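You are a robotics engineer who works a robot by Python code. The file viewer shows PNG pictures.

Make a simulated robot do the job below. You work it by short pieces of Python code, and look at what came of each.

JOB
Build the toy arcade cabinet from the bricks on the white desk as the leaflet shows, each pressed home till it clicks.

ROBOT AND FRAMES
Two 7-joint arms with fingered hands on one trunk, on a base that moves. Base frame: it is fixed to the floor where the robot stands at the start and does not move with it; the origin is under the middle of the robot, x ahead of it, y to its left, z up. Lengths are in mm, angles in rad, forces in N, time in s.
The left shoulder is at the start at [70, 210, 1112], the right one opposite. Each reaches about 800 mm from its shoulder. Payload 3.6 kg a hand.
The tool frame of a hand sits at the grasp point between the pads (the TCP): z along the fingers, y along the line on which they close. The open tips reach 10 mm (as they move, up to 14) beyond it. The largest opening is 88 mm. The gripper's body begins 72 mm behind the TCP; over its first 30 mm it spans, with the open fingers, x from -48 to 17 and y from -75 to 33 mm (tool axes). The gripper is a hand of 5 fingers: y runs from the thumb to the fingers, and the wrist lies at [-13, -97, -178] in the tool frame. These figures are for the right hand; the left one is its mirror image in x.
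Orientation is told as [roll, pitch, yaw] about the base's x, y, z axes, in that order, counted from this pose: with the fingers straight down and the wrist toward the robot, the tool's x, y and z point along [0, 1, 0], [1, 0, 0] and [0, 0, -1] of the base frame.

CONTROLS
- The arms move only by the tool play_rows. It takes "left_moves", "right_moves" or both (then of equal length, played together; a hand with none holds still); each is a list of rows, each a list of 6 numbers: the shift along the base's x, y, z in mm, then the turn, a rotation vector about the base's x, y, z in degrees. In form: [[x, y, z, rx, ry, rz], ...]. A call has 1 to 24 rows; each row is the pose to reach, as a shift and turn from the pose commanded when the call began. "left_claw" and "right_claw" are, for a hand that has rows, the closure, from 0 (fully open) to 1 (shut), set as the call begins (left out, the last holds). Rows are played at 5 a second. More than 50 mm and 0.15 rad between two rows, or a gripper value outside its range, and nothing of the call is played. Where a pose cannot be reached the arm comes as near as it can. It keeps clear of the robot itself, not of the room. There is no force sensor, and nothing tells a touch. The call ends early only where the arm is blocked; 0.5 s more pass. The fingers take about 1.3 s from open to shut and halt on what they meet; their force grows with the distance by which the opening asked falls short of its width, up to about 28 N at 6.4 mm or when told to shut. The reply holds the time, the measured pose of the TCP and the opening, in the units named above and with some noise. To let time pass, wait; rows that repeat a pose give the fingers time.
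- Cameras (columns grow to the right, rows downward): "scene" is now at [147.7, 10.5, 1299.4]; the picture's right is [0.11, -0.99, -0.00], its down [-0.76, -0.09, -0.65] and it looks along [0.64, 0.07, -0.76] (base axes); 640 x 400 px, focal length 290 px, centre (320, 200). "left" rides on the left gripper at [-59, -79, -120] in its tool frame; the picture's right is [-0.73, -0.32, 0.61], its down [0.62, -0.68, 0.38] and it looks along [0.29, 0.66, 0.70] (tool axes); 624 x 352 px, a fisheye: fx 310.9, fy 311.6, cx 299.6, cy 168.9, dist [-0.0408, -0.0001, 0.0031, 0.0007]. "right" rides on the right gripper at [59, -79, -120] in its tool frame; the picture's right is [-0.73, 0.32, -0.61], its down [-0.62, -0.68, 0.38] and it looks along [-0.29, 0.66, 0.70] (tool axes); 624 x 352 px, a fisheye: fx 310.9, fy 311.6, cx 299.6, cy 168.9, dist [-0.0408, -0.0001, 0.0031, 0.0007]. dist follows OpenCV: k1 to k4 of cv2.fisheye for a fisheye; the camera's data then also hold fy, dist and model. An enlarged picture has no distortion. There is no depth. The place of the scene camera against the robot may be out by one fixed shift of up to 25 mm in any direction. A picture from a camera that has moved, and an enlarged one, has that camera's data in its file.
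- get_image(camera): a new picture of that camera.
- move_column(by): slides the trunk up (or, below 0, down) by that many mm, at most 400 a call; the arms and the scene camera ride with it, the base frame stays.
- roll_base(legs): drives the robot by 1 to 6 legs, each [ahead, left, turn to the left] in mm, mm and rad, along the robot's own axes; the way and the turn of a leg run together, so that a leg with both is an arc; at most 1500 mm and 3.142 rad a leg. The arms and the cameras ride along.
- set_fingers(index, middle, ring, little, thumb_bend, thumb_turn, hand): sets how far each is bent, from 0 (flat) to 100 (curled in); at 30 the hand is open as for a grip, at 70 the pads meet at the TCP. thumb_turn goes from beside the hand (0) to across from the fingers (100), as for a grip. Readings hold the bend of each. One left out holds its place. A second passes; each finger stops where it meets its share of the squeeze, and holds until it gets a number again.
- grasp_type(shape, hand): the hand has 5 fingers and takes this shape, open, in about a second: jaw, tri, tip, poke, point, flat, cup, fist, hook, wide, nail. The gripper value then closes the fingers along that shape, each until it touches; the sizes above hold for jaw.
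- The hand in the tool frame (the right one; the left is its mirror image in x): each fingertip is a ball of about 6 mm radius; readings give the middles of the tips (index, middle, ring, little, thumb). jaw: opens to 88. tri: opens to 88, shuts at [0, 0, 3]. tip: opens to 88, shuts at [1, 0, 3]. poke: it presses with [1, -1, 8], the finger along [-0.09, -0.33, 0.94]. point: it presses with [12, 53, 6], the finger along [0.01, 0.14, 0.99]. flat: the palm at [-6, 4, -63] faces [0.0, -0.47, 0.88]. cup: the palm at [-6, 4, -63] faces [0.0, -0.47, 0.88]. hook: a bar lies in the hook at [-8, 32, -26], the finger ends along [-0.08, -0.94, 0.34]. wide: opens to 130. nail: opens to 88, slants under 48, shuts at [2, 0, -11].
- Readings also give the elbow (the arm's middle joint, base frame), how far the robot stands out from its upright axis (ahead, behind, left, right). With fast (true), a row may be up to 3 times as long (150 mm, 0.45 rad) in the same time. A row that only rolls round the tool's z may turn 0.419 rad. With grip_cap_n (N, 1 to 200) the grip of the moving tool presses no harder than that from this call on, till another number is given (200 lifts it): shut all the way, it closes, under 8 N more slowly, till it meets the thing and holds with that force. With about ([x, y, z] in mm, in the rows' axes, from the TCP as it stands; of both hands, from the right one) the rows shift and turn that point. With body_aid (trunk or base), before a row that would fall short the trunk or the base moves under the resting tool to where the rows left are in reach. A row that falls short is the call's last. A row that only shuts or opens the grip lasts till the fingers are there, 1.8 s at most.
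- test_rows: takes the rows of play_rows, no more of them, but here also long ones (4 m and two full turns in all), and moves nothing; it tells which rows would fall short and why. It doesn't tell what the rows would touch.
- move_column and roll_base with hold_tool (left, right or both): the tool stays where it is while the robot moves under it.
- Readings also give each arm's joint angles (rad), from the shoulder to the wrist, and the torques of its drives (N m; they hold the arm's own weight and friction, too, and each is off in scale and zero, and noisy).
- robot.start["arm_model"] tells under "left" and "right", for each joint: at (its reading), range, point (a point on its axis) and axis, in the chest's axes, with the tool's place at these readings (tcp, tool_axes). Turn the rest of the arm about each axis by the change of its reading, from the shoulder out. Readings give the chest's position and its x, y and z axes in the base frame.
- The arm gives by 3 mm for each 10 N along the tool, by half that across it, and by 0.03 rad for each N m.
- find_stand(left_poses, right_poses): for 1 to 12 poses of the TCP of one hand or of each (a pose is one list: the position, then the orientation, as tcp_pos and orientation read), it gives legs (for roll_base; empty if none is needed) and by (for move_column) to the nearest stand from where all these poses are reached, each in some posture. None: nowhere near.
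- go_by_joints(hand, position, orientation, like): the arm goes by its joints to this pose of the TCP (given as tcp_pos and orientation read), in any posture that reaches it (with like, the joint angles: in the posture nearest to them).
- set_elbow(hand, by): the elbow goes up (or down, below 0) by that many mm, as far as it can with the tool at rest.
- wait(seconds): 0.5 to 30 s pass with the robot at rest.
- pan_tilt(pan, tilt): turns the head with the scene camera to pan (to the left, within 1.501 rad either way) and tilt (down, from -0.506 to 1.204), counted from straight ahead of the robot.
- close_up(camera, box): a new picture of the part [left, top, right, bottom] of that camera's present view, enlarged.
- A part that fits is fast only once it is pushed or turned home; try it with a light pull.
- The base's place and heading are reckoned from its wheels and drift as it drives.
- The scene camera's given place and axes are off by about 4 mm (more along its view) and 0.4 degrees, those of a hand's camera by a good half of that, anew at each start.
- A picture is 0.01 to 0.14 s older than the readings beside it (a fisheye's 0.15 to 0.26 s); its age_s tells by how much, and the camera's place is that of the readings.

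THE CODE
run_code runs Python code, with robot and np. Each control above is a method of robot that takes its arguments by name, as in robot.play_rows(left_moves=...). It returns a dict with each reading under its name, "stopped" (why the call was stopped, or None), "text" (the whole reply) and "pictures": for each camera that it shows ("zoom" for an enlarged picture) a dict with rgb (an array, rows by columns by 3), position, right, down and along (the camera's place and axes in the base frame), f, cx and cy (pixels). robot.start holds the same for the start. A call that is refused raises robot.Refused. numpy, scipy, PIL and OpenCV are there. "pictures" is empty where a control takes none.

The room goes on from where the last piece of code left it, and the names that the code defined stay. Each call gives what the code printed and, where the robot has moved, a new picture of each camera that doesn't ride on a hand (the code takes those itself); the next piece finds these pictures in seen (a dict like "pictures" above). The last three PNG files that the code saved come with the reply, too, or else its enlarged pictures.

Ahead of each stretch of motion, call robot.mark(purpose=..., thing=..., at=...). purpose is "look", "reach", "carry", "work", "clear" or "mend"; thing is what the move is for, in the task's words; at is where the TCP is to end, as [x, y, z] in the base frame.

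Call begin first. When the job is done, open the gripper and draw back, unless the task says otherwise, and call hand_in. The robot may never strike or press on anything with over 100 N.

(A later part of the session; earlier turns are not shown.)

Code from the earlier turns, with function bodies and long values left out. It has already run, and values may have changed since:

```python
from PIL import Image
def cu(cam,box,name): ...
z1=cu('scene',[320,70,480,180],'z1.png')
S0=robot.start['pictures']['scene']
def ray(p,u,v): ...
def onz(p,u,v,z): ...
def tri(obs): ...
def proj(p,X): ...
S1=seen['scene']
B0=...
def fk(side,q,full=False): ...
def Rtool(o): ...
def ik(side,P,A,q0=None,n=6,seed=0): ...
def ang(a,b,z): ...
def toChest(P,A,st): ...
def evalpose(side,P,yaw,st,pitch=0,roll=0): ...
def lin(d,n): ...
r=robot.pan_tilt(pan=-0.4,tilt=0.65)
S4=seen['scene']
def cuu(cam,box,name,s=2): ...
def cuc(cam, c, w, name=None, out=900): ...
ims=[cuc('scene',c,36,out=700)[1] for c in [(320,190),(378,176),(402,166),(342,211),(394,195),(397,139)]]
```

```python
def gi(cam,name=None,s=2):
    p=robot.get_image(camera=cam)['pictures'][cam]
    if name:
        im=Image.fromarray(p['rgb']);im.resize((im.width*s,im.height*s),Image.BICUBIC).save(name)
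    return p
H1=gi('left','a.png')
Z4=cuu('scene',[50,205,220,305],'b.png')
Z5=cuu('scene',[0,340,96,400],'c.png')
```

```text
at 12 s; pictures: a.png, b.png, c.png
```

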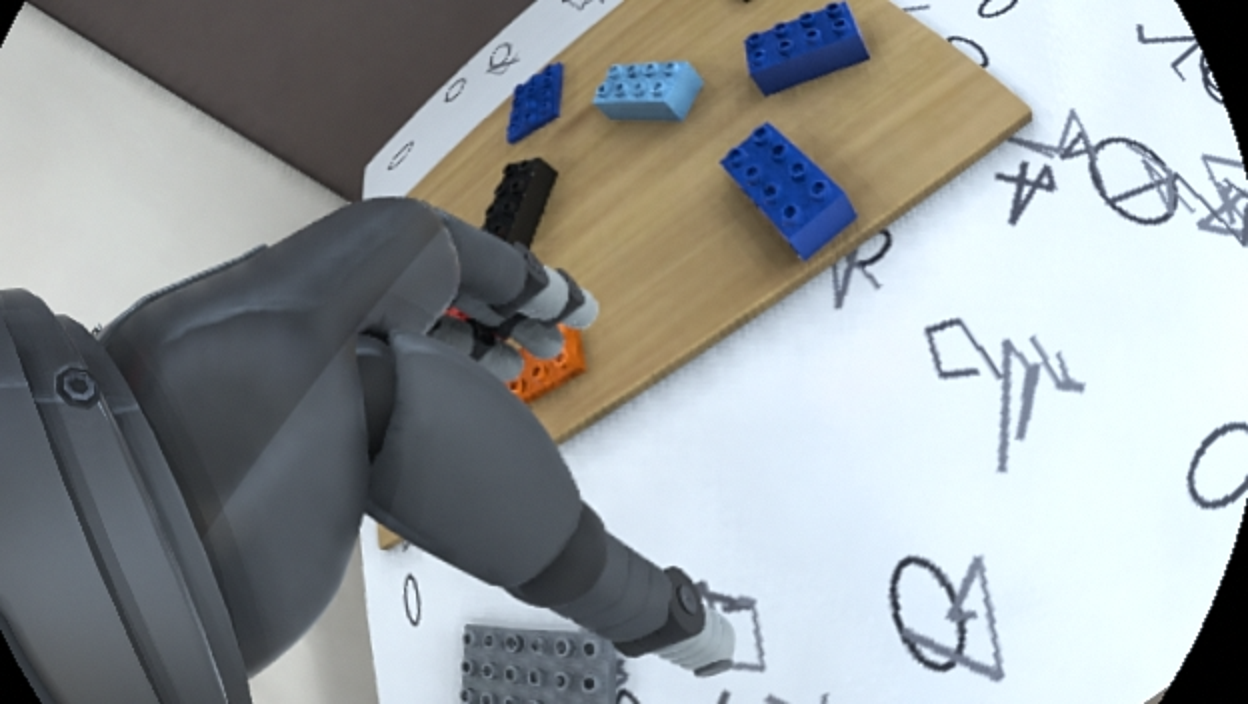

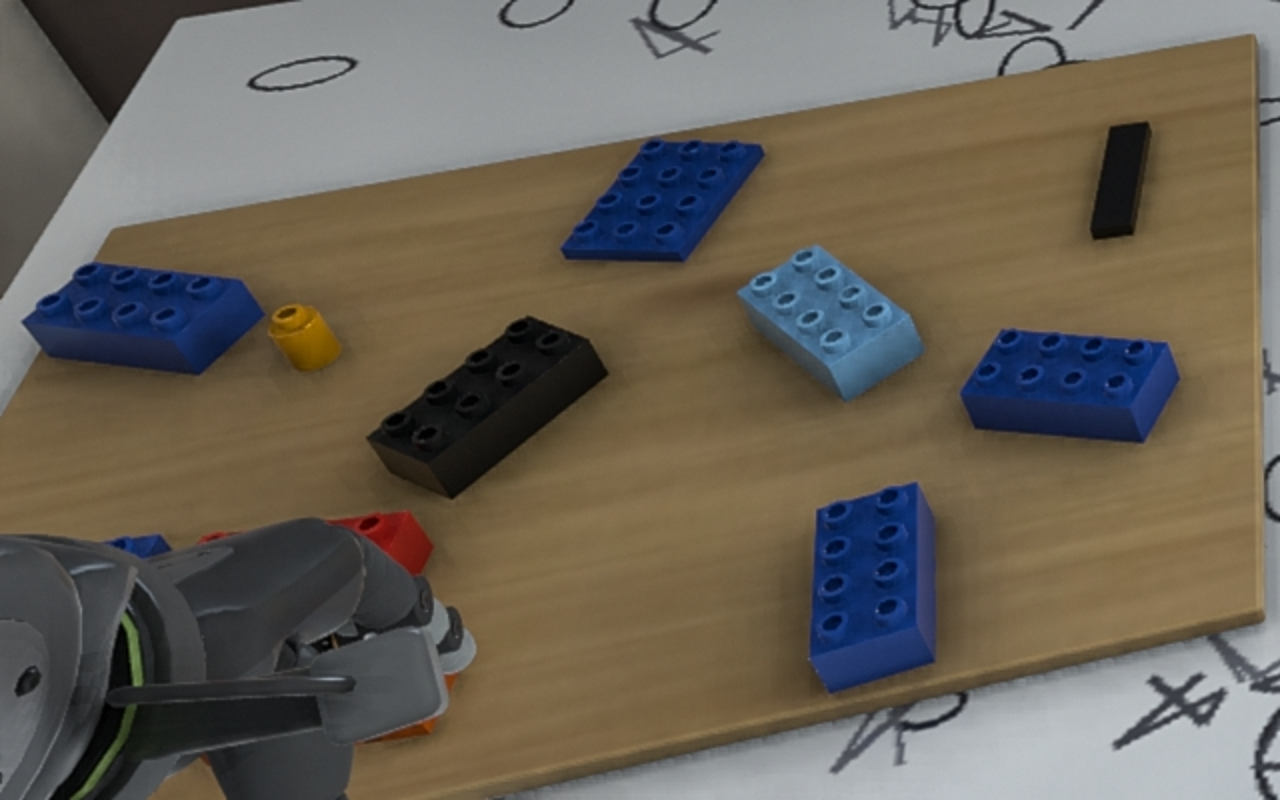

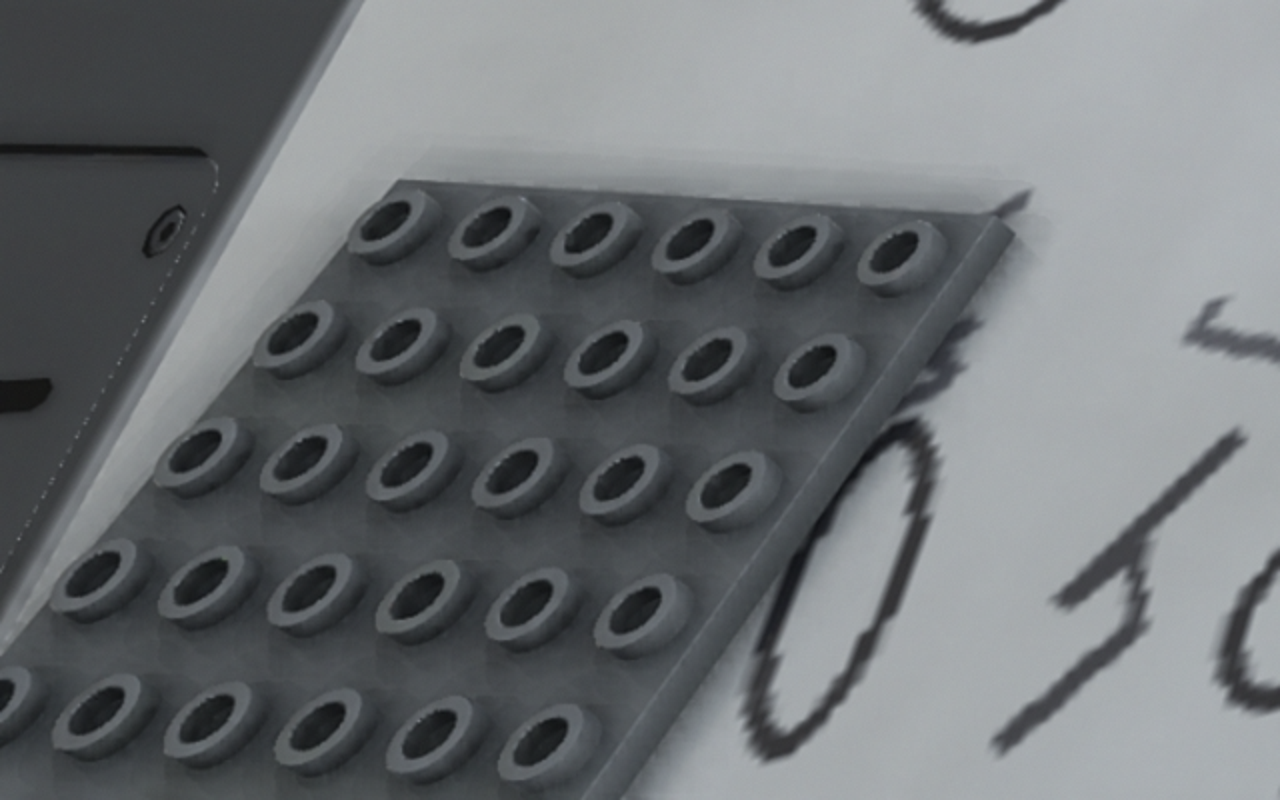

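```python
src='''
import numpy as np, cv2
from scipy.spatial.transform import Rotation as Rot
from scipy.optimize import least_squares
from scipy.ndimage import map_coordinates, gaussian_filter
G=dict(p=16.0,gap=0.2,hs=4.4,ro=4.7,ri=3.1,HB=19.2,HP=6.4)
class Part:
    def __init__(s,nx,ny,kind,pos,yaw,studs=True,round_=False):
        s.nx,s.ny,s.kind,s.studs,s.round=nx,ny,kind,studs,round_
        s.t=np.array(pos,float);s.R=Rot.from_euler('z',yaw,degrees=True).as_matrix()
    def copy(s):
        o=Part(s.nx,s.ny,s.kind,s.t.copy(),0,s.studs,s.round);o.R=s.R.copy();return o
    @property
    def H(s): return G[s.kind]
    @property
    def half(s): return np.array([s.nx*G['p']-G['gap'],s.ny*G['p']-G['gap']])/2
    @property
    def ypr(s): return Rot.from_matrix(s.R).as_euler('ZYX',degrees=True)
    def __repr__(s): return 'pos %s yaw,pitch,roll %s'%(s.t.round(2),s.ypr.round(2))
    def stud_xy(s):
        if not s.studs: return np.zeros((0,2))
        return np.array([[(i-(s.nx-1)/2)*G['p'],(j-(s.ny-1)/2)*G['p']] for i in range(s.nx) for j in range(s.ny)])
    def samples(s,camloc,bottom=True):
        P=[];T=[];K=[];a,b=s.half;H=s.H
        def seg(p,q,k,n):
            p=np.array(p,float);q=np.array(q,float);d=(q-p)/np.linalg.norm(q-p)
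            for f in (np.arange(n)+.5)/n: P.append(p+(q-p)*(0.04+0.92*f));T.append(d);K.append(k)
        def circ(x,y,z,r,k,n):
            for th in np.arange(n)*2*np.pi/n:
                P.append([x+r*np.cos(th),y+r*np.sin(th),z]);T.append([-np.sin(th),np.cos(th),0]);K.append(k)
        if s.round:
            circ(0,0,H,a,0,36)
            if bottom: circ(0,0,0,a,1,36)
            d=np.hypot(*camloc[:2]);th=np.arctan2(camloc[1],camloc[0]);al=np.arccos(min(1,a/d))
            for sg in(-1,1):
                x,y=a*np.cos(th+sg*al),a*np.sin(th+sg*al);seg([x,y,0],[x,y,H],2,max(3,int(H/1.5)))
        else:
            c=[(a,b),(-a,b),(-a,-b),(a,-b)]
            for i in range(4):
                p,q=c[i],c[(i+1)%4];n=int(np.hypot(p[0]-q[0],p[1]-q[1])/2)
                seg([*p,H],[*q,H],0,n)
                if bottom: seg([*p,0],[*q,0],1,n)
                seg([*p,0],[*p,H],2,max(2,int(H/2)))
        for x,y in s.stud_xy():
            circ(x,y,H+G['hs'],G['ri'],3,12);circ(x,y,H+G['hs'],G['ro'],4,12)
        return np.array(P),np.array(T,float),np.array(K)
    def blocks(s,X,C):
        # does the part block the segments X->C (world)
        x=(X-s.t)@s.R;c=(C-s.t)@s.R;d=c-x;d/=np.linalg.norm(d,axis=1)[:,None];d=np.where(np.abs(d)<1e-9,1e-9,d)
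        e=0.06;a,b=s.half;out=np.zeros(len(X),bool)
        def cyl(cx,cy,r,z0,z1):
            px=x[:,0]-cx;py=x[:,1]-cy;A=d[:,0]**2+d[:,1]**2;B=px*d[:,0]+py*d[:,1];Cc=px*px+py*py-r*r;D=B*B-A*Cc
            sq=np.sqrt(np.maximum(D,0));t0=(-B-sq)/A;t1=(-B+sq)/A
            u0=(z0-x[:,2])/d[:,2];u1=(z1-x[:,2])/d[:,2]
            lo=np.maximum(np.maximum(t0,np.minimum(u0,u1)),0);hi=np.minimum(t1,np.maximum(u0,u1))
            return (D>0)&(hi>lo)
        if s.round: out|=cyl(0,0,a-e,e,s.H-e)
        else:
            lo=(np.array([-a+e,-b+e,e])-x)/d;hi=(np.array([a-e,b-e,s.H-e])-x)/d
            out|=np.minimum.reduce(np.maximum(lo,hi),1)>np.maximum(np.maximum.reduce(np.minimum(lo,hi),1),0)
        for cx,cy in s.stud_xy(): out|=cyl(cx,cy,G['ro']-e,s.H-1,s.H+G['hs']-e)
        return out
def proj(p,X):
    X=np.atleast_2d(np.array(X,float))-np.array(p['position'])
    c=np.stack([X@np.array(p['right']),X@np.array(p['down']),X@np.array(p['along'])],1)
    if 'fish' in str(p.get('model')):
        r=np.hypot(c[:,0],c[:,1]);th=np.arctan2(r,c[:,2]);k=p['dist']
        td=th*(1+k[0]*th**2+k[1]*th**4+k[2]*th**6+k[3]*th**8);s=td/np.maximum(r,1e-9)
        return np.stack([p['f']*c[:,0]*s+p['cx'],p['fy']*c[:,1]*s+p['cy']],1)
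    return np.stack([p['f']*c[:,0]/c[:,2]+p['cx'],p.get('fy',p['f'])*c[:,1]/c[:,2]+p['cy']],1)
def visible(part,pic,others=(),bottom=True):
    C=np.array(pic['position'],float)
    P,T,K=part.samples((C-part.t)@part.R,bottom);X=P@part.R.T+part.t
    ok=~part.blocks(X,C)
    for o in others:
        if o is not part: ok&=~o.blocks(X,C)
    uv=proj(pic,X);h,w=pic['rgb'].shape[:2]
    ok&=(uv[:,0]>3)&(uv[:,0]<w-4)&(uv[:,1]>3)&(uv[:,1]<h-4)&((X-C)@np.array(pic['along'])>10)
    if pic.get('mask') is not None:
        ii=np.clip(uv.round().astype(int),0,[w-1,h-1]);ok&=~pic['mask'][ii[:,1],ii[:,0]]
    return P[ok],T[ok],K[ok],np.where(ok)[0]
def prep(pic):
    if '_g' not in pic:
        im=np.sqrt(pic['rgb'].astype(float)+4)*8
        pic['_g']=[gaussian_filter(im[...,c],0.9) for c in range(3)]
    return pic['_g']
def match(part,pic,rad_mm,others=(),bottom=True,thr=0.5):
    P,T,K,idx=visible(part,pic,others,bottom)
    if len(P)==0: return None
    X=P@part.R.T+part.t;uv=proj(pic,X);tt=proj(pic,X+0.1*T@part.R.T)-uv;tt/=np.linalg.norm(tt,axis=1)[:,None]+1e-12
    n=np.stack([-tt[:,1],tt[:,0]],1)
    sc=np.linalg.norm(proj(pic,[part.t+np.array(pic['right'])])-proj(pic,[part.t]))
    R=max(2.0,rad_mm*sc);s=np.arange(-R-1,R+1.01,0.5);g=prep(pic);D=[]
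    for c in range(3):
        v=0
        for o in(-1.5,0,1.5):
            q=uv[:,None,:]+n[:,None,:]*s[None,:,None]+(tt*o*np.where(K>=3,0.5,1.5)[:,None])[:,None,:]
            v=v+map_coordinates(g[c],[q[...,1],q[...,0]],order=1,mode='nearest')/3
        D.append(v[:,2:]-v[:,:-2])
    D=np.array(D);m=np.sqrt((D**2).sum(0));s=s[1:-1]
    # stud holes are darker inside
    inner=(K==3)
    if inner.any():
        outw=np.stack([T[:,1],-T[:,0],T[:,2]],1);ou=proj(pic,X+0.1*outw@part.R.T)-uv;sg=np.sign((ou*n).sum(1))
        m[inner]*=((D.sum(0)*sg[:,None])>0)[inner]
    pk=np.zeros_like(m);pk[:,1:-1]=m[:,1:-1]*((m[:,1:-1]>=m[:,:-2])&(m[:,1:-1]>=m[:,2:]))
    sco=np.sqrt(pk)*np.exp(-0.5*(s/(0.7*R))**2)[None];j=np.clip(sco.argmax(1),1,len(s)-2);ii=np.arange(len(P))
    a,b,c=m[ii,j-1],m[ii,j],m[ii,j+1];off=s[j]+0.5*np.clip(0.5*(a-c)/np.minimum(a-2*b+c,-1e-6),-1,1)
    ok=pk[ii,j]>thr;w=np.sqrt(np.minimum(b,6)/6)*np.where(K==4,0.5,1)*np.where(K==1,0.7,1)
    return dict(P=P[ok],q=(uv+n*off[:,None])[ok],n=n[ok],w=w[ok],sc=sc,K=K[ok],idx=idx[ok],N=len(P))
def fit(parts,pics,dof='xyzY',rads=(3,2,1.2,0.8,0.5,0.4),others=(),bottom=True,verbose=True,prior=None):
    # moves the parts as one rigid body
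    if isinstance(parts,Part): parts=[parts]
    ix=['xyzRPY'.index(c) for c in dof];occ=list(parts)+list(others);acc=np.zeros(6)
    for rad in rads:
      for rep in range(2):
        M=[(pt,pic,match(pt,pic,rad,occ,bottom)) for pt in parts for pic in pics];M=[m for m in M if m[2] is not None and len(m[2]['P'])]
        c=parts[0].t+parts[0].R[:,2]*parts[0].H/2
        def res(x):
            v=np.zeros(6);v[ix]=x;dR=Rot.from_rotvec(np.radians(v[3:])).as_matrix();r=[]
            for pt,pic,m in M:
                X=(m['P']@pt.R.T+pt.t-c)@dR.T+c+v[:3]
                r.append(((proj(pic,X)-m['q'])*m['n']).sum(1)/m['sc']*pic.get('w',1))
            return np.concatenate(r)
        W=np.concatenate([m['w'] for _,_,m in M]);x=np.zeros(len(ix))
        for it in range(5):
            r=res(x);J=np.stack([(res(x+1e-3*e)-r)/1e-3 for e in np.eye(len(ix))],1)
            w=W**2/(1+(r/(0.35*rad))**2);A=J.T@(J*w[:,None])+1e-3*np.eye(len(ix));bb=J.T@(w*r)
            if prior is not None:
                pw=(0.3/np.array(prior,float)[ix])**2;A+=np.diag(pw);bb+=pw*(acc[ix]+x)
            x=x-np.linalg.solve(A,bb)
        v=np.zeros(6);v[ix]=x;acc+=v;dR=Rot.from_rotvec(np.radians(v[3:])).as_matrix()
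        for pt in parts: pt.t=dR@(pt.t-c)+c+v[:3];pt.R=dR@pt.R
    r=res(np.zeros(len(ix)));N=sum(m['N'] for _,_,m in M)
    q=dict(inl=float((np.abs(r)<0.25).sum()/N),med=float(np.median(np.abs(r))),N=N,sd=(0.3*np.sqrt(np.diag(np.linalg.inv(A)))).round(2))
    if verbose: print('fit',parts[0],'inl %.2f med %.3f N %d'%(q['inl'],q['med'],N),'sd',q['sd'])
    return q
def overlay(pic,parts,name=None,s=2,gam=1.0,pts=None,occ=()):
    im=pic['rgb'] if gam==1 else (255*(pic['rgb']/255.)**gam).astype(np.uint8)
    im=cv2.resize(im,None,fx=s,fy=s,interpolation=cv2.INTER_CUBIC)
    for pt in parts:
        P,T,K,_=visible(pt,pic,list(parts)+list(occ))
        if len(P)==0: continue
        for (u,v),k in zip(proj(pic,P@pt.R.T+pt.t),K):
            cv2.circle(im,(int(((u+.5)*s-.5)*16),int(((v+.5)*s-.5)*16)),20,(0,255,0) if k<3 else (255,0,255),-1,cv2.LINE_AA,4)
    if pts is not None:
        for u,v in proj(pic,pts): cv2.drawMarker(im,(int((u+.5)*s),int((v+.5)*s)),(255,255,0),cv2.MARKER_CROSS,14,1)
    if name: cv2.imwrite(name,im[...,::-1])
    return im
'''
open('bf.py','w').write(src)
exec(src)
def zoomat(cam,X,size,ref=None):
    # enlarged picture about the world point X, size mm high
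    p=ref or robot.get_image(camera=cam)['pictures'][cam]
    u,v=proj(p,[X])[0];d=np.linalg.norm(np.array(X)-p['position']);H,W=p['rgb'].shape[:2]
    h=np.abs(proj(p,[np.array(X)+np.array(p['down'])*size/2])[0]-[u,v]).max()
    box=[max(0,u-h),max(0,v-h),min(W,u+h),min(H,v+h)]
    return robot.close_up(camera=cam,box=[float(b) for b in box])['pictures']['zoom']
hb=zoomat('left',[1006,-249,708],90,H1)
print({k:v for k,v in hb.items() if k!='rgb'},hb['rgb'].shape)
sb=zoomat('scene',[1006,-249,708],90,S4)
bF=Part(4,2,'HB',[1006,-249,699],-2)
overlay(hb,[bF],'a.png');overlay(sb,[bF],'b.png')
```

```text
{'position': array([ 779. , -225.3,  943.9]), 'right': array([-0.3249, -0.7248, -0.6076]), 'down': array([-0.6815,  0.6249, -0.3809]), 'along': array([ 0.6557,  0.2903, -0.697 ]), 'f': 1892.5, 'cx': -251.3, 'cy': 830.1, 'age_s': 0.175} (624, 624, 3)
at 12 s; pictures: a.png, b.png
```

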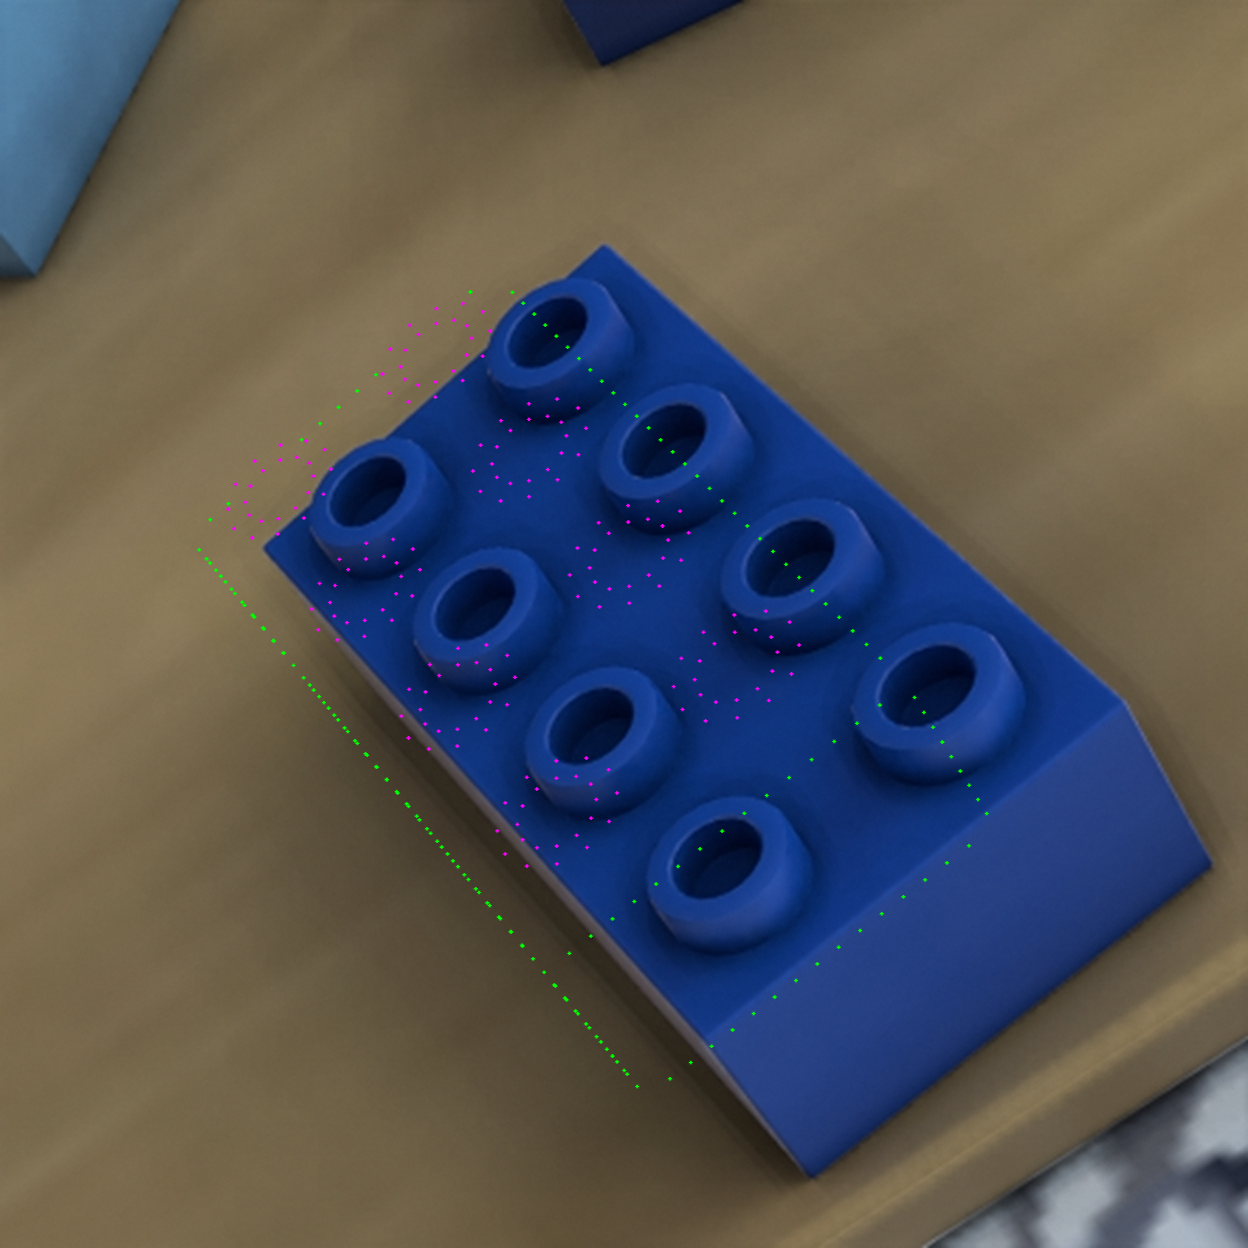

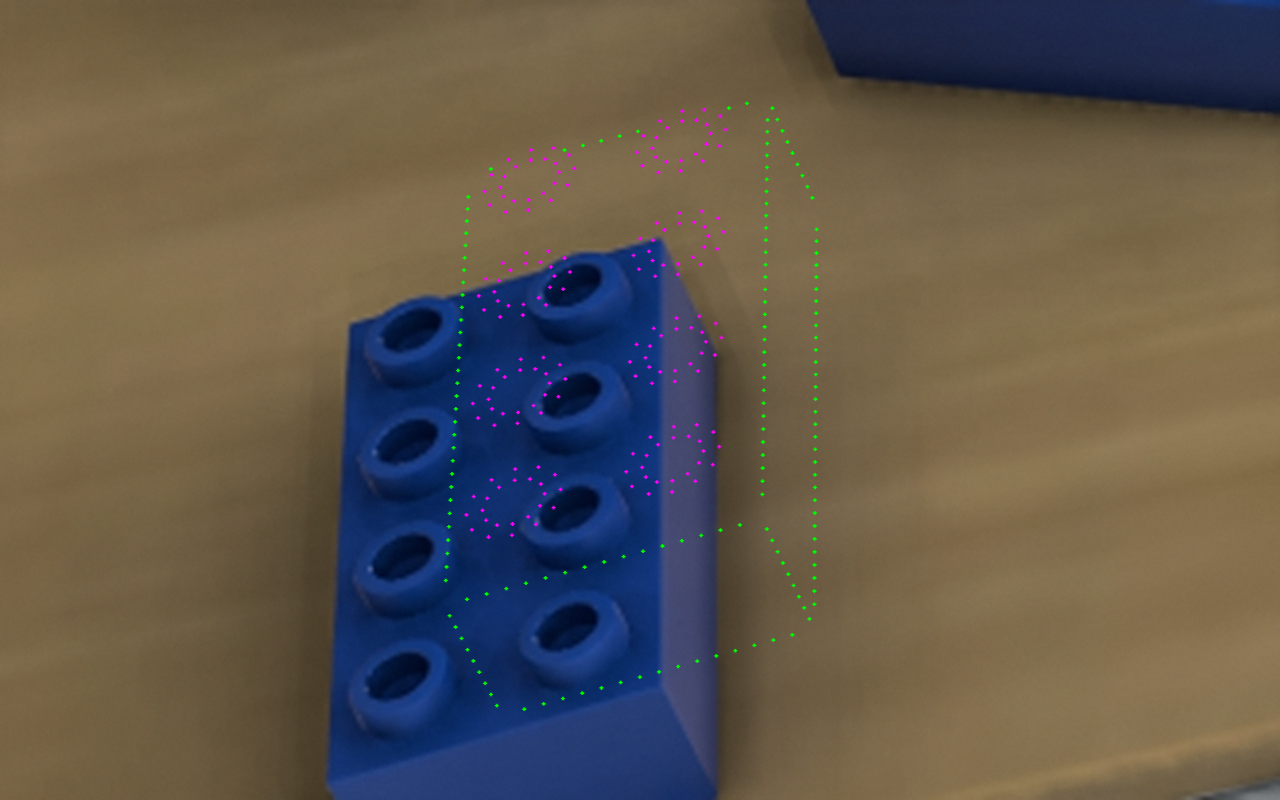

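```python
def init(part,pic,pairs,dof='xyzY',s=2):
    # pairs: (local xyz, pixel in s-times picture)
    ix=['xyzRPY'.index(c) for c in dof];L=np.array([p[0] for p in pairs],float);U=(np.array([p[1] for p in pairs],float)+.5)/s-.5
    def mk(x):
        v=np.zeros(6);v[ix]=x;return part.t+v[:3],Rot.from_rotvec(np.radians(v[3:])).as_matrix()@part.R
    def f(x):
        t,R=mk(x);return (proj(pic,L@R.T+t)-U).ravel()
    s_=least_squares(f,np.zeros(len(ix)));part.t,part.R=mk(s_.x);print('init',part,'rms px %.2f'%np.sqrt((s_.fun**2).mean()))
a,b=bF.half;H=19.2
init(bF,hb,[([a,b,H],(263,548)),([a,-b,H],(604,245)),([-a,-b,H],(1124,701)),([-a,b,H],(706,1037)),([-a,b,0],(810,1179)),([-a,-b,0],(1213,864))])
fit(bF,[hb],'xyzRPY',rads=(1.2,0.8,0.5,0.4))
overlay(hb,[bF],'a.png')
bFs=bF.copy()
init(bFs,sb,[([a,b,H],(349,324)),([a,-b,H],(661,238)),([-a,-b,H],(661,686)),([-a,b,H],(327,779))])
sb=zoomat('scene',bFs.t+[0,0,10],80,S4)
fit(bFs,[sb],'xyzY',rads=(1.2,0.8,0.5,0.4))
overlay(sb,[bFs],'b.png')
print(bF.t-bFs.t)
```

```text
init pos [ 973.79 -252.19  721.39] yaw,pitch,roll [-0.72  0.    0.  ] rms px 0.69
fit pos [ 973.94 -252.14  721.31] yaw,pitch,roll [-0.75 -0.44  0.13] inl 0.87 med 0.052 N 350 sd [0.28 0.05 0.28 0.18 0.17 0.07]
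init pos [ 979.11 -240.18  707.72] yaw,pitch,roll [-1.02 -0.44  0.13] rms px 0.53
fit pos [ 977.17 -240.71  709.59] yaw,pitch,roll [-1.1  -0.44  0.13] inl 0.79 med 0.133 N 351 sd [0.78 0.24 0.8  0.09]
[ -3.22911014 -11.42900099  11.71682347]
at 12 s; pictures: a.png, b.png
```

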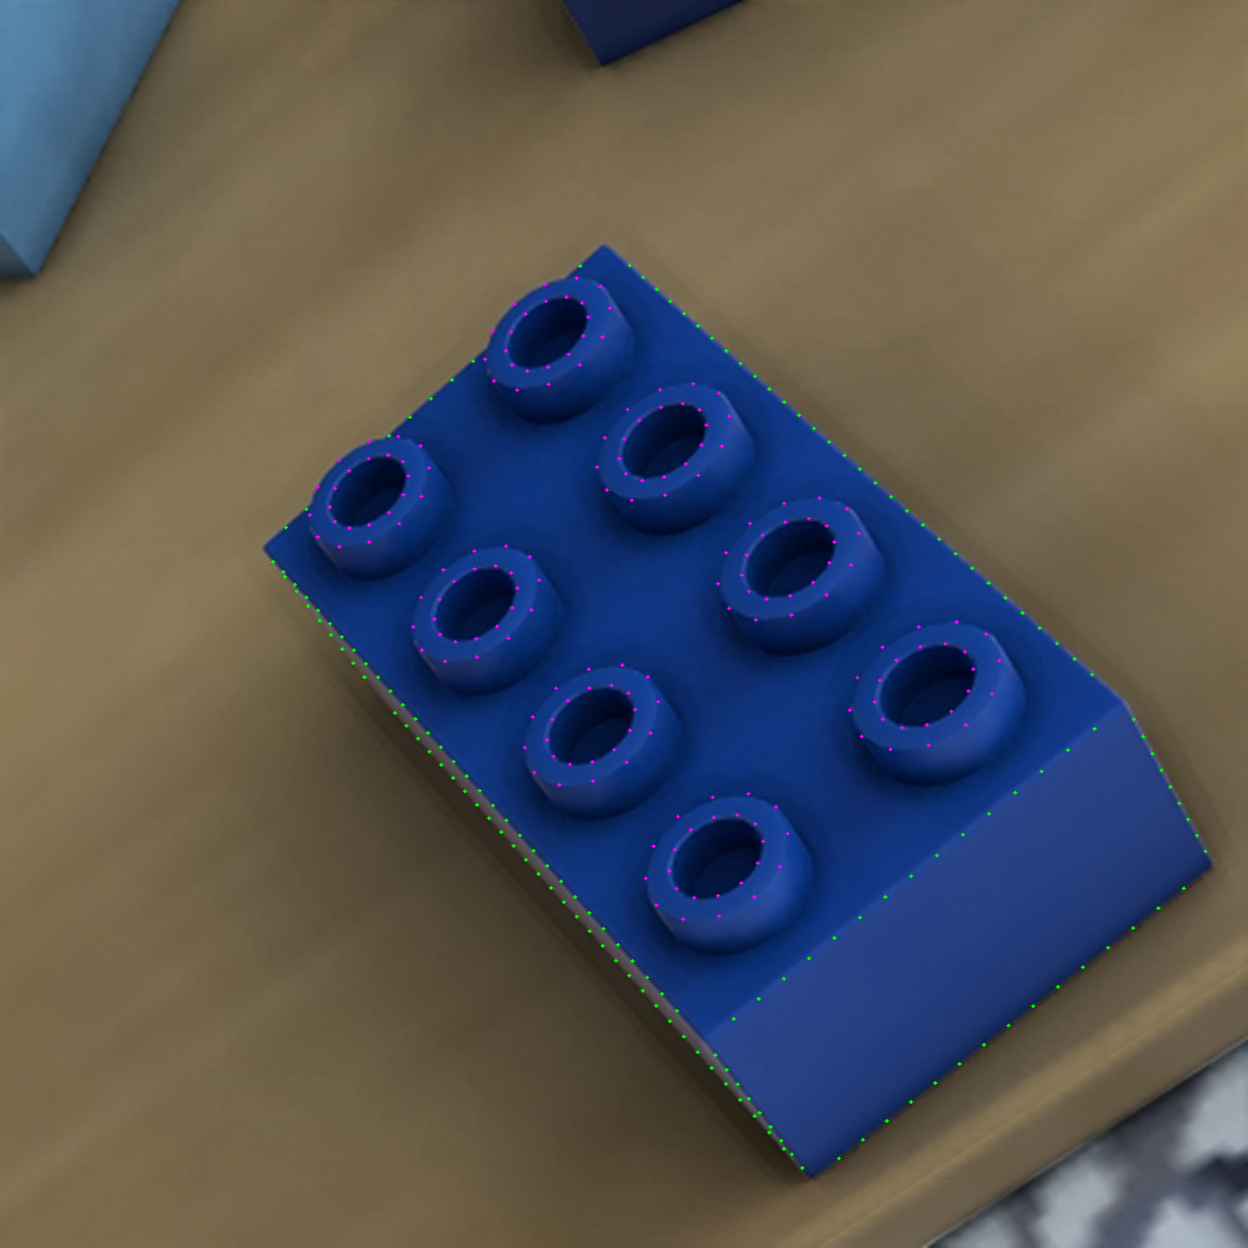

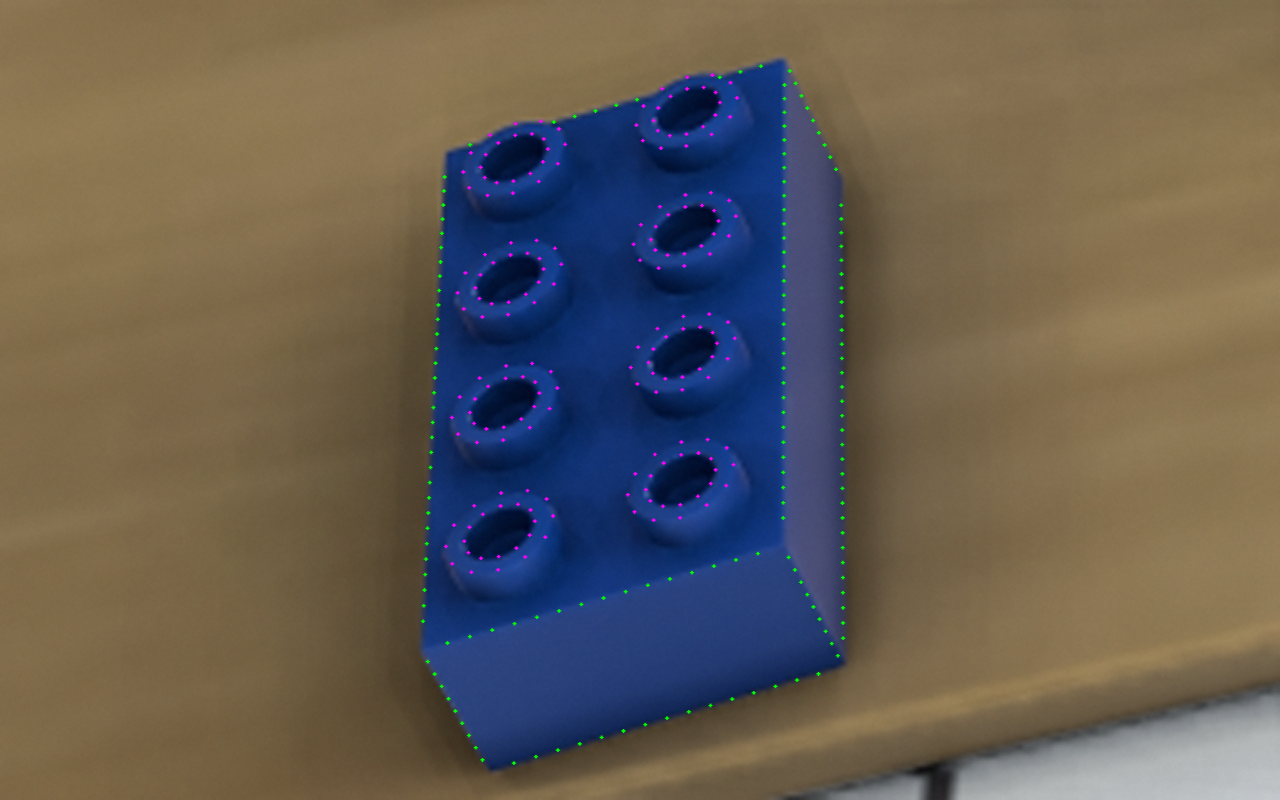

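```python
SH=np.array([-3.2,-11.4,11.7])
def fixs(p):
    q=dict(p);q['position']=np.array(p['position'])+SH;q.pop('_g',None);return q
z1c=fixs(z1);ZB=721.3
spec=dict(blueBL=(4,2,'HB',64),yellow=(1,1,'HB',0),blueplate=(4,3,'HP',-25),black=(4,2,'HB',-49),lblue=(4,2,'HB',31),tile=(4,1,'HP',-11),blueL=(4,2,'HB',-12),red=(4,2,'HB',79),orange=(4,2,'HP',77),redr=(1,1,'HP',0),blueR=(4,2,'HB',68),blueF=(4,2,'HB',-1))
PT={}
for k,(nx,ny,kind,yaw) in spec.items():
    u,v,_=B0[k];X=onz(z1c,u,v,ZB+G[kind]+(2 if k!='tile' else 0));X[2]=ZB
    PT[k]=Part(nx,ny,kind,X,yaw,studs=(k!='tile'),round_=(nx==1))
    print(k,end=' ');fit(PT[k],[z1c],'xy' if nx==1 else 'xyY',rads=(5,4,3,2,1.2))
c=np.mean([onz(z1c,*uv,720) for uv in [(59,321),(162,363),(214,296),(118,259)]],0)
BP=Part(6,6,'HP',[c[0],c[1],714],-26);fit(BP,[z1c],'xyzY',rads=(4,3,2,1.2))
overlay(z1c,list(PT.values())+[BP],'a.png')
for p,uvs in((S0,[(300,172),(639,222)]),(S1,[(124,279),(497,163)]),(S4,[(130,399),(578,270)])):
    print([onz(fixs(p),u,v,715).round() for u,v in uvs])
```

```text
blueBL fit pos [1226.37    1.5   721.3 ] yaw,pitch,roll [58.9  0.   0. ] inl 0.43 med 0.335 N 334 sd [0.06 0.04 0.15]
yellow fit pos [1190.27  -56.2   721.3 ] yaw,pitch,roll [0. 0. 0.] inl 0.26 med 0.596 N 96 sd [0.15 0.07]
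blueplate fit pos [1232.36 -174.85  721.3 ] yaw,pitch,roll [-24.83   0.     0.  ] inl 0.31 med 0.508 N 445 sd [0.07 0.04 0.1 ]
black fit pos [1125.84 -126.7   721.3 ] yaw,pitch,roll [-45.15   0.     0.  ] inl 0.35 med 0.390 N 337 sd [0.06 0.04 0.11]
lblue fit pos [1123.48 -240.74  721.3 ] yaw,pitch,roll [31.36  0.    0.  ] inl 0.37 med 0.435 N 334 sd [0.07 0.04 0.11]
tile fit pos [1173.87 -348.59  721.3 ] yaw,pitch,roll [-10.9   0.    0. ] inl 0.59 med 0.155 N 123 sd [0.17 0.05 0.11]
blueL fit pos [1063.05  -13.12  721.3 ] yaw,pitch,roll [-12.64   0.     0.  ] inl 0.35 med 0.388 N 348 sd [0.08 0.03 0.08]
red fit pos [1061.85  -76.96  721.3 ] yaw,pitch,roll [77.32  0.    0.  ] inl 0.28 med 0.470 N 337 sd [0.07 0.04 0.15]
orange fit pos [1007.37  -93.93  721.3 ] yaw,pitch,roll [77.89  0.    0.  ] inl 0.34 med 0.348 N 321 sd [0.06 0.04 0.15]
redr fit pos [989.63 -22.19 721.3 ] yaw,pitch,roll [0. 0. 0.] inl 0.15 med 0.600 N 80 sd [0.14 0.09]
blueR fit pos [1054.23 -324.08  721.3 ] yaw,pitch,roll [61.44  0.    0.  ] inl 0.32 med 0.470 N 337 sd [0.06 0.04 0.15]
blueF fit pos [ 984.95 -256.9   721.3 ] yaw,pitch,roll [-0.59  0.    0.  ] inl 0.49 med 0.255 N 347 sd [0.06 0.03 0.08]
fit pos [829.03 -14.29 719.27] yaw,pitch,roll [-25.89   0.     0.  ] inl 0.24 med 0.511 N 1133 sd [0.35 0.03 0.3  0.04]
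[array([747., 127., 715.]), array([ 665., -754.,  715.])]
[array([749., 128., 715.]), array([  589., -1137.,   715.])]
[array([ 724., -186.,  715.]), array([  594., -1258.,   715.])]
at 12 s; pictures: a.png
```

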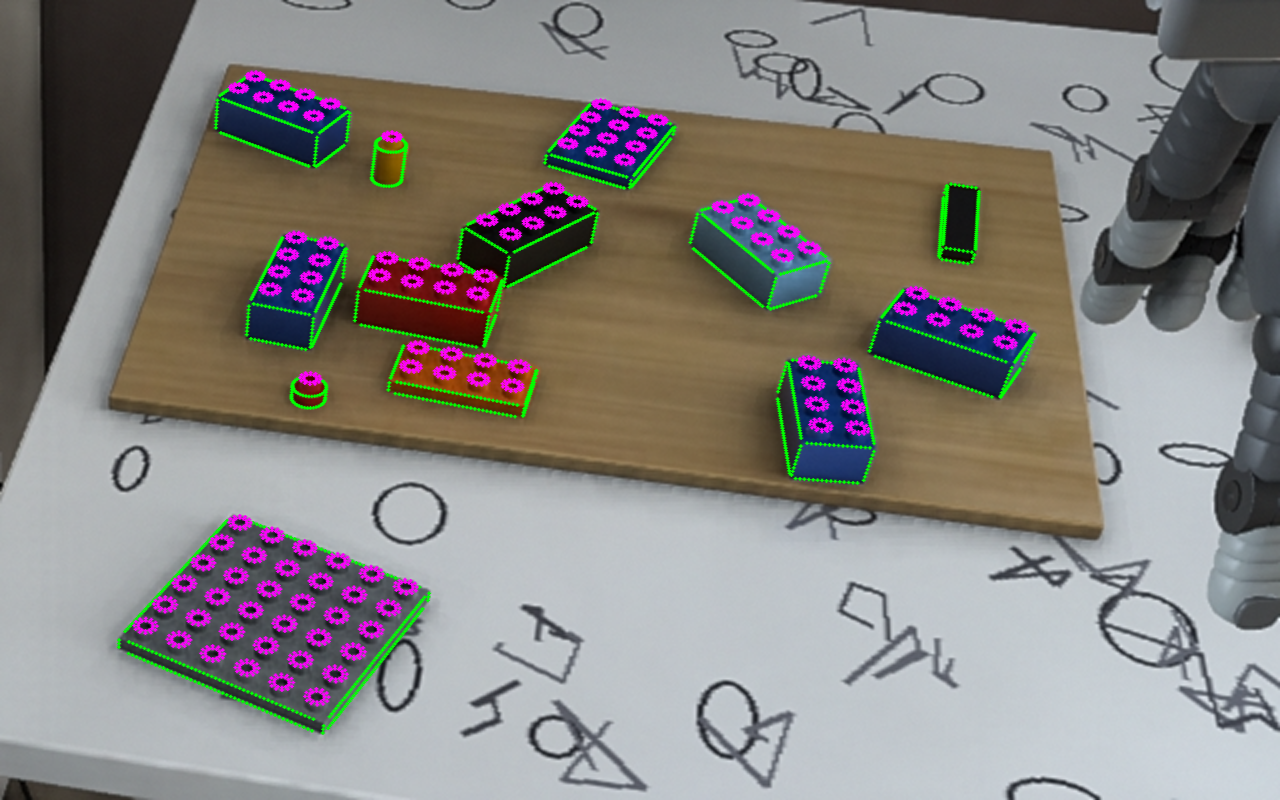

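```python
off=np.array([-11,5,0])
for p in list(PT.values())+[BP]: p.t=p.t+off
def w(k,dz=10): return list(PT[k].t+[0,0,dz])
c=BP.t
T=[('plate',[c[0],c[1],735],-26),('plate',[c[0],c[1],735],-116),('plateH',[c[0],c[1],860],-26),('plateH',[c[0],c[1],860],-116),('plate',[c[0],c[1],790],-71),
('BL',w('blueBL'),-31),('BL',w('blueBL'),59),('BLup',w('blueBL',60),-31),('bp',w('blueplate'),-25),('bp',w('blueplate'),65),('bR',w('blueR'),-29),('bR',w('blueR'),-119),('bF',w('blueF'),-1),('bF',w('blueF'),-91),
('bL',w('blueL'),-13),('black',w('black'),-45),('black',w('black'),45),('lb',w('lblue'),-59),('lb',w('lblue'),31),('tile',w('tile'),-11),('tile',w('tile'),-101),('red',w('red'),-13),('red',w('red'),-103),('or',w('orange'),-12),('or',w('orange'),-102),('yel',w('yellow'),-20)]
for st in [(490,-400,-0.27,990)]:
    print(st)
    for nm,P,y in T: print(' ',nm,y,*evalpose('left',P,y,st))
```

```text
(490, -400, -0.27, 990)
  plate -26 0.0 [ 0.47  2.35 -1.53  2.3   0.69  0.21  0.75] [ 589.   38. 1165.]
  plate -116 0.0 [ 0.09  2.14 -1.01  1.9  -0.39  1.07  0.66] [ 685.   46. 1136.]
  plateH -26 0.0 [2.7  0.24 1.68 2.32 1.25 1.16 0.56] [ 758. -152. 1253.]
  plateH -116 0.0 [ 0.29  2.38 -0.95  1.92 -0.33  1.37  0.75] [ 630.   16. 1193.]
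  plate -71 0.0 [ 0.75  2.31 -1.38  2.07 -0.46  0.91  1.38] [ 557.   55. 1129.]
  BL -31 2.7 [ 1.29  0.82 -0.83  0.2   1.57 -1.13 -1.1 ] [880. -71. 949.]
  BL 59 0.0 [ 1.32  0.93 -1.38  0.85  0.84 -1.27  1.34] [865. -48. 944.]
  BLup -31 0.0 [ 1.41  0.9  -1.16  0.31  1.79 -1.17 -0.99] [874. -56. 969.]
  bp -25 0.0 [ 1.25  0.96 -1.29  1.07  1.46 -0.85 -0.09] [858. -40. 936.]
  bp 65 0.0 [ 1.17 -0.15  0.95  0.88 -1.41 -1.28  0.88] [ 884. -314.  888.]
  bR -29 0.0 [ 1.33  1.11 -1.56  2.03  0.91 -0.97  0.87] [832.  -4. 953.]
  bR -119 0.0 [ 1.62  0.86 -1.93  1.38 -0.79  1.17  1.59] [881. -67. 992.]
  bF -1 0.0 [ 1.35  1.31 -1.66  2.37  0.66 -1.3   1.48] [788.  35. 965.]
  bF -91 0.0 [ 1.27  1.34 -1.5   1.92 -1.19  0.95  2.2 ] [779.  42. 964.]
  bL -13 0.0 [-0.49  1.24  0.52  1.73  1.26 -0.98  0.04] [672.  74. 903.]
  black -45 0.0 [ 0.95  1.31 -1.05  1.47  1.73 -0.89 -0.51] [777.  40. 942.]
  black 45 0.0 [ 1.77  1.13 -2.1   1.71  0.94 -1.32  1.82] [ 830.    0. 1008.]
  lb -59 0.0 [ 1.19  1.13 -1.31  1.51  1.72 -0.9  -0.51] [823.   2. 940.]
  lb 31 0.0 [ 1.82  0.9  -2.17  1.77  0.97 -1.26  1.87] [ 871.  -54. 1026.]
  tile -11 0.0 [ 1.36  0.79 -1.52  1.5   0.91 -1.05  0.96] [887. -87. 943.]
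  tile -101 0.0 [ 1.51  0.47 -1.86  0.57 -0.66  1.3   1.56] [ 915. -180.  965.]
  red -13 0.0 [-0.12  1.81 -0.35  1.88  1.27 -0.47  0.61] [ 724.   65. 1049.]
  red -103 0.0 [ 1.67  1.25 -2.02  1.14 -0.73  1.39  1.3 ] [804.  25. 990.]
  or -12 0.0 [ 0.15  1.91 -0.69  2.12  0.95 -0.45  0.98] [ 698.   68. 1076.]
  or -102 0.0 [ 1.4   1.46 -1.64  1.49 -0.9   1.33  1.5 ] [750.  59. 978.]
  yel -20 0.0 [ 0.88  1.16 -0.8   1.16  1.42 -0.94 -0.22] [801.  16. 915.]
at 12 s; pictures: none, as the robot has not moved
```

```python
robot.mark(purpose='reach',thing='bricks on the white desk',at=[1129,-357,822])
r=robot.roll_base(legs=[[240,6,-0.272]])
print(r['stopped'],r['robot x, y, heading'],r['left_tcp_pos'],r['left_elbow'])
if not r['stopped']:
    r=robot.move_column(by=-120,hold_tool='left')
    print(r['stopped'])
    r=robot.pan_tilt(pan=0.85,tilt=0.8)
print(r['text'])
```

```text
None [492.6, -402.0, -0.274] [1129.6, -365.5, 824.9] [834.0, -139.0, 909.2]
None
t: 17.9
left_tcp_pos: [1131.7, -365.2, 823.4]
left_orientation: [-0.001, 0.001, -0.276]
left_width: 87.6
left_shape: jaw
left_bend: [30.0, 30.0, 30.0, 30.0, 30.0, 97.0]
left_fingertips: [[-4.9, 48.8, 2.3], [9.2, 50.3, 3.8], [22.5, 50.2, -0.4], [35.8, 47.4, -16.4], [-0.7, -50.5, 0.5]]
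left_joint angles: [1.223, 0.782, -1.045, 1.7, 0.892, -1.412, 0.787]
left_joint torques: [14.64, 1.83, 7.75, 0.76, -0.24, 0.55, 0.02]
left_elbow: [890.0, -86.9, 922.3]
right_tcp_pos: [757.9, -860.3, 829.5]
right_orientation: [0.002, 0.004, -0.622]
right_width: 87.7
right_shape: jaw
right_bend: [30.0, 30.0, 30.0, 30.0, 30.0, 97.0]
right_fingertips: [[5.5, 49.2, 1.8], [-8.7, 49.9, 3.1], [-23.2, 49.6, 0.0], [-36.9, 47.9, -16.0], [0.5, -50.4, 1.1]]
right_joint angles: [1.749, 1.735, -1.655, 2.456, -2.086, 1.346, -2.028]
right_joint torques: [3.76, -2.11, 5.42, -0.04, -0.41, -0.28, 0.03]
right_elbow: [396.2, -912.7, 983.3]
trunk travel left (down, up): [-527.0, 413.0]
robot x, y, heading: [492.6, -402.0, -0.274]
stands out: [671.0, 267.0, 485.0, 585.0]
chest position: [491.4, -402.3, 990.2]
chest axes: [[0.9621, -0.2727, -0.0022], [0.2727, 0.9621, 0.0005], [0.0019, -0.0011, 1.0]]
head pan, tilt: [0.85, 0.799]
at 18 s; pictures: scene
```

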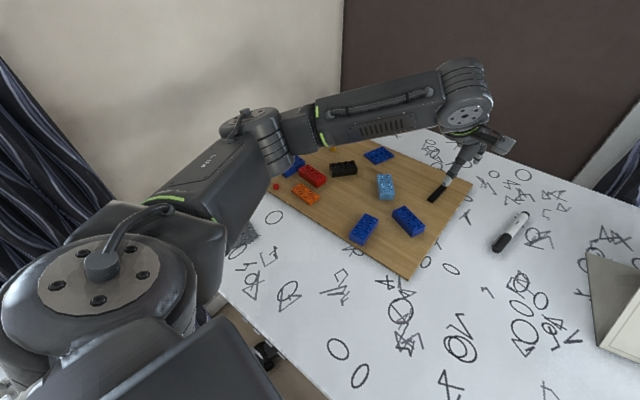

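```python
SH0=SH.copy();SH=Rot.from_euler('z',-0.274).apply(SH0)
def scene(): return fixs(robot.get_image(camera='scene')['pictures']['scene'])
def zs(X,size,ref=None): return fixs(zoomat('scene',X,size,ref or scene()))
S5=scene()
zz=zs([1070,-230,725],230,S5)
overlay(zz,list(PT.values()),'a.png')
H2=gi('left');overlay(H2,list(PT.values()),'b.png')
```

```text
at 18 s; pictures: a.png, b.png
```

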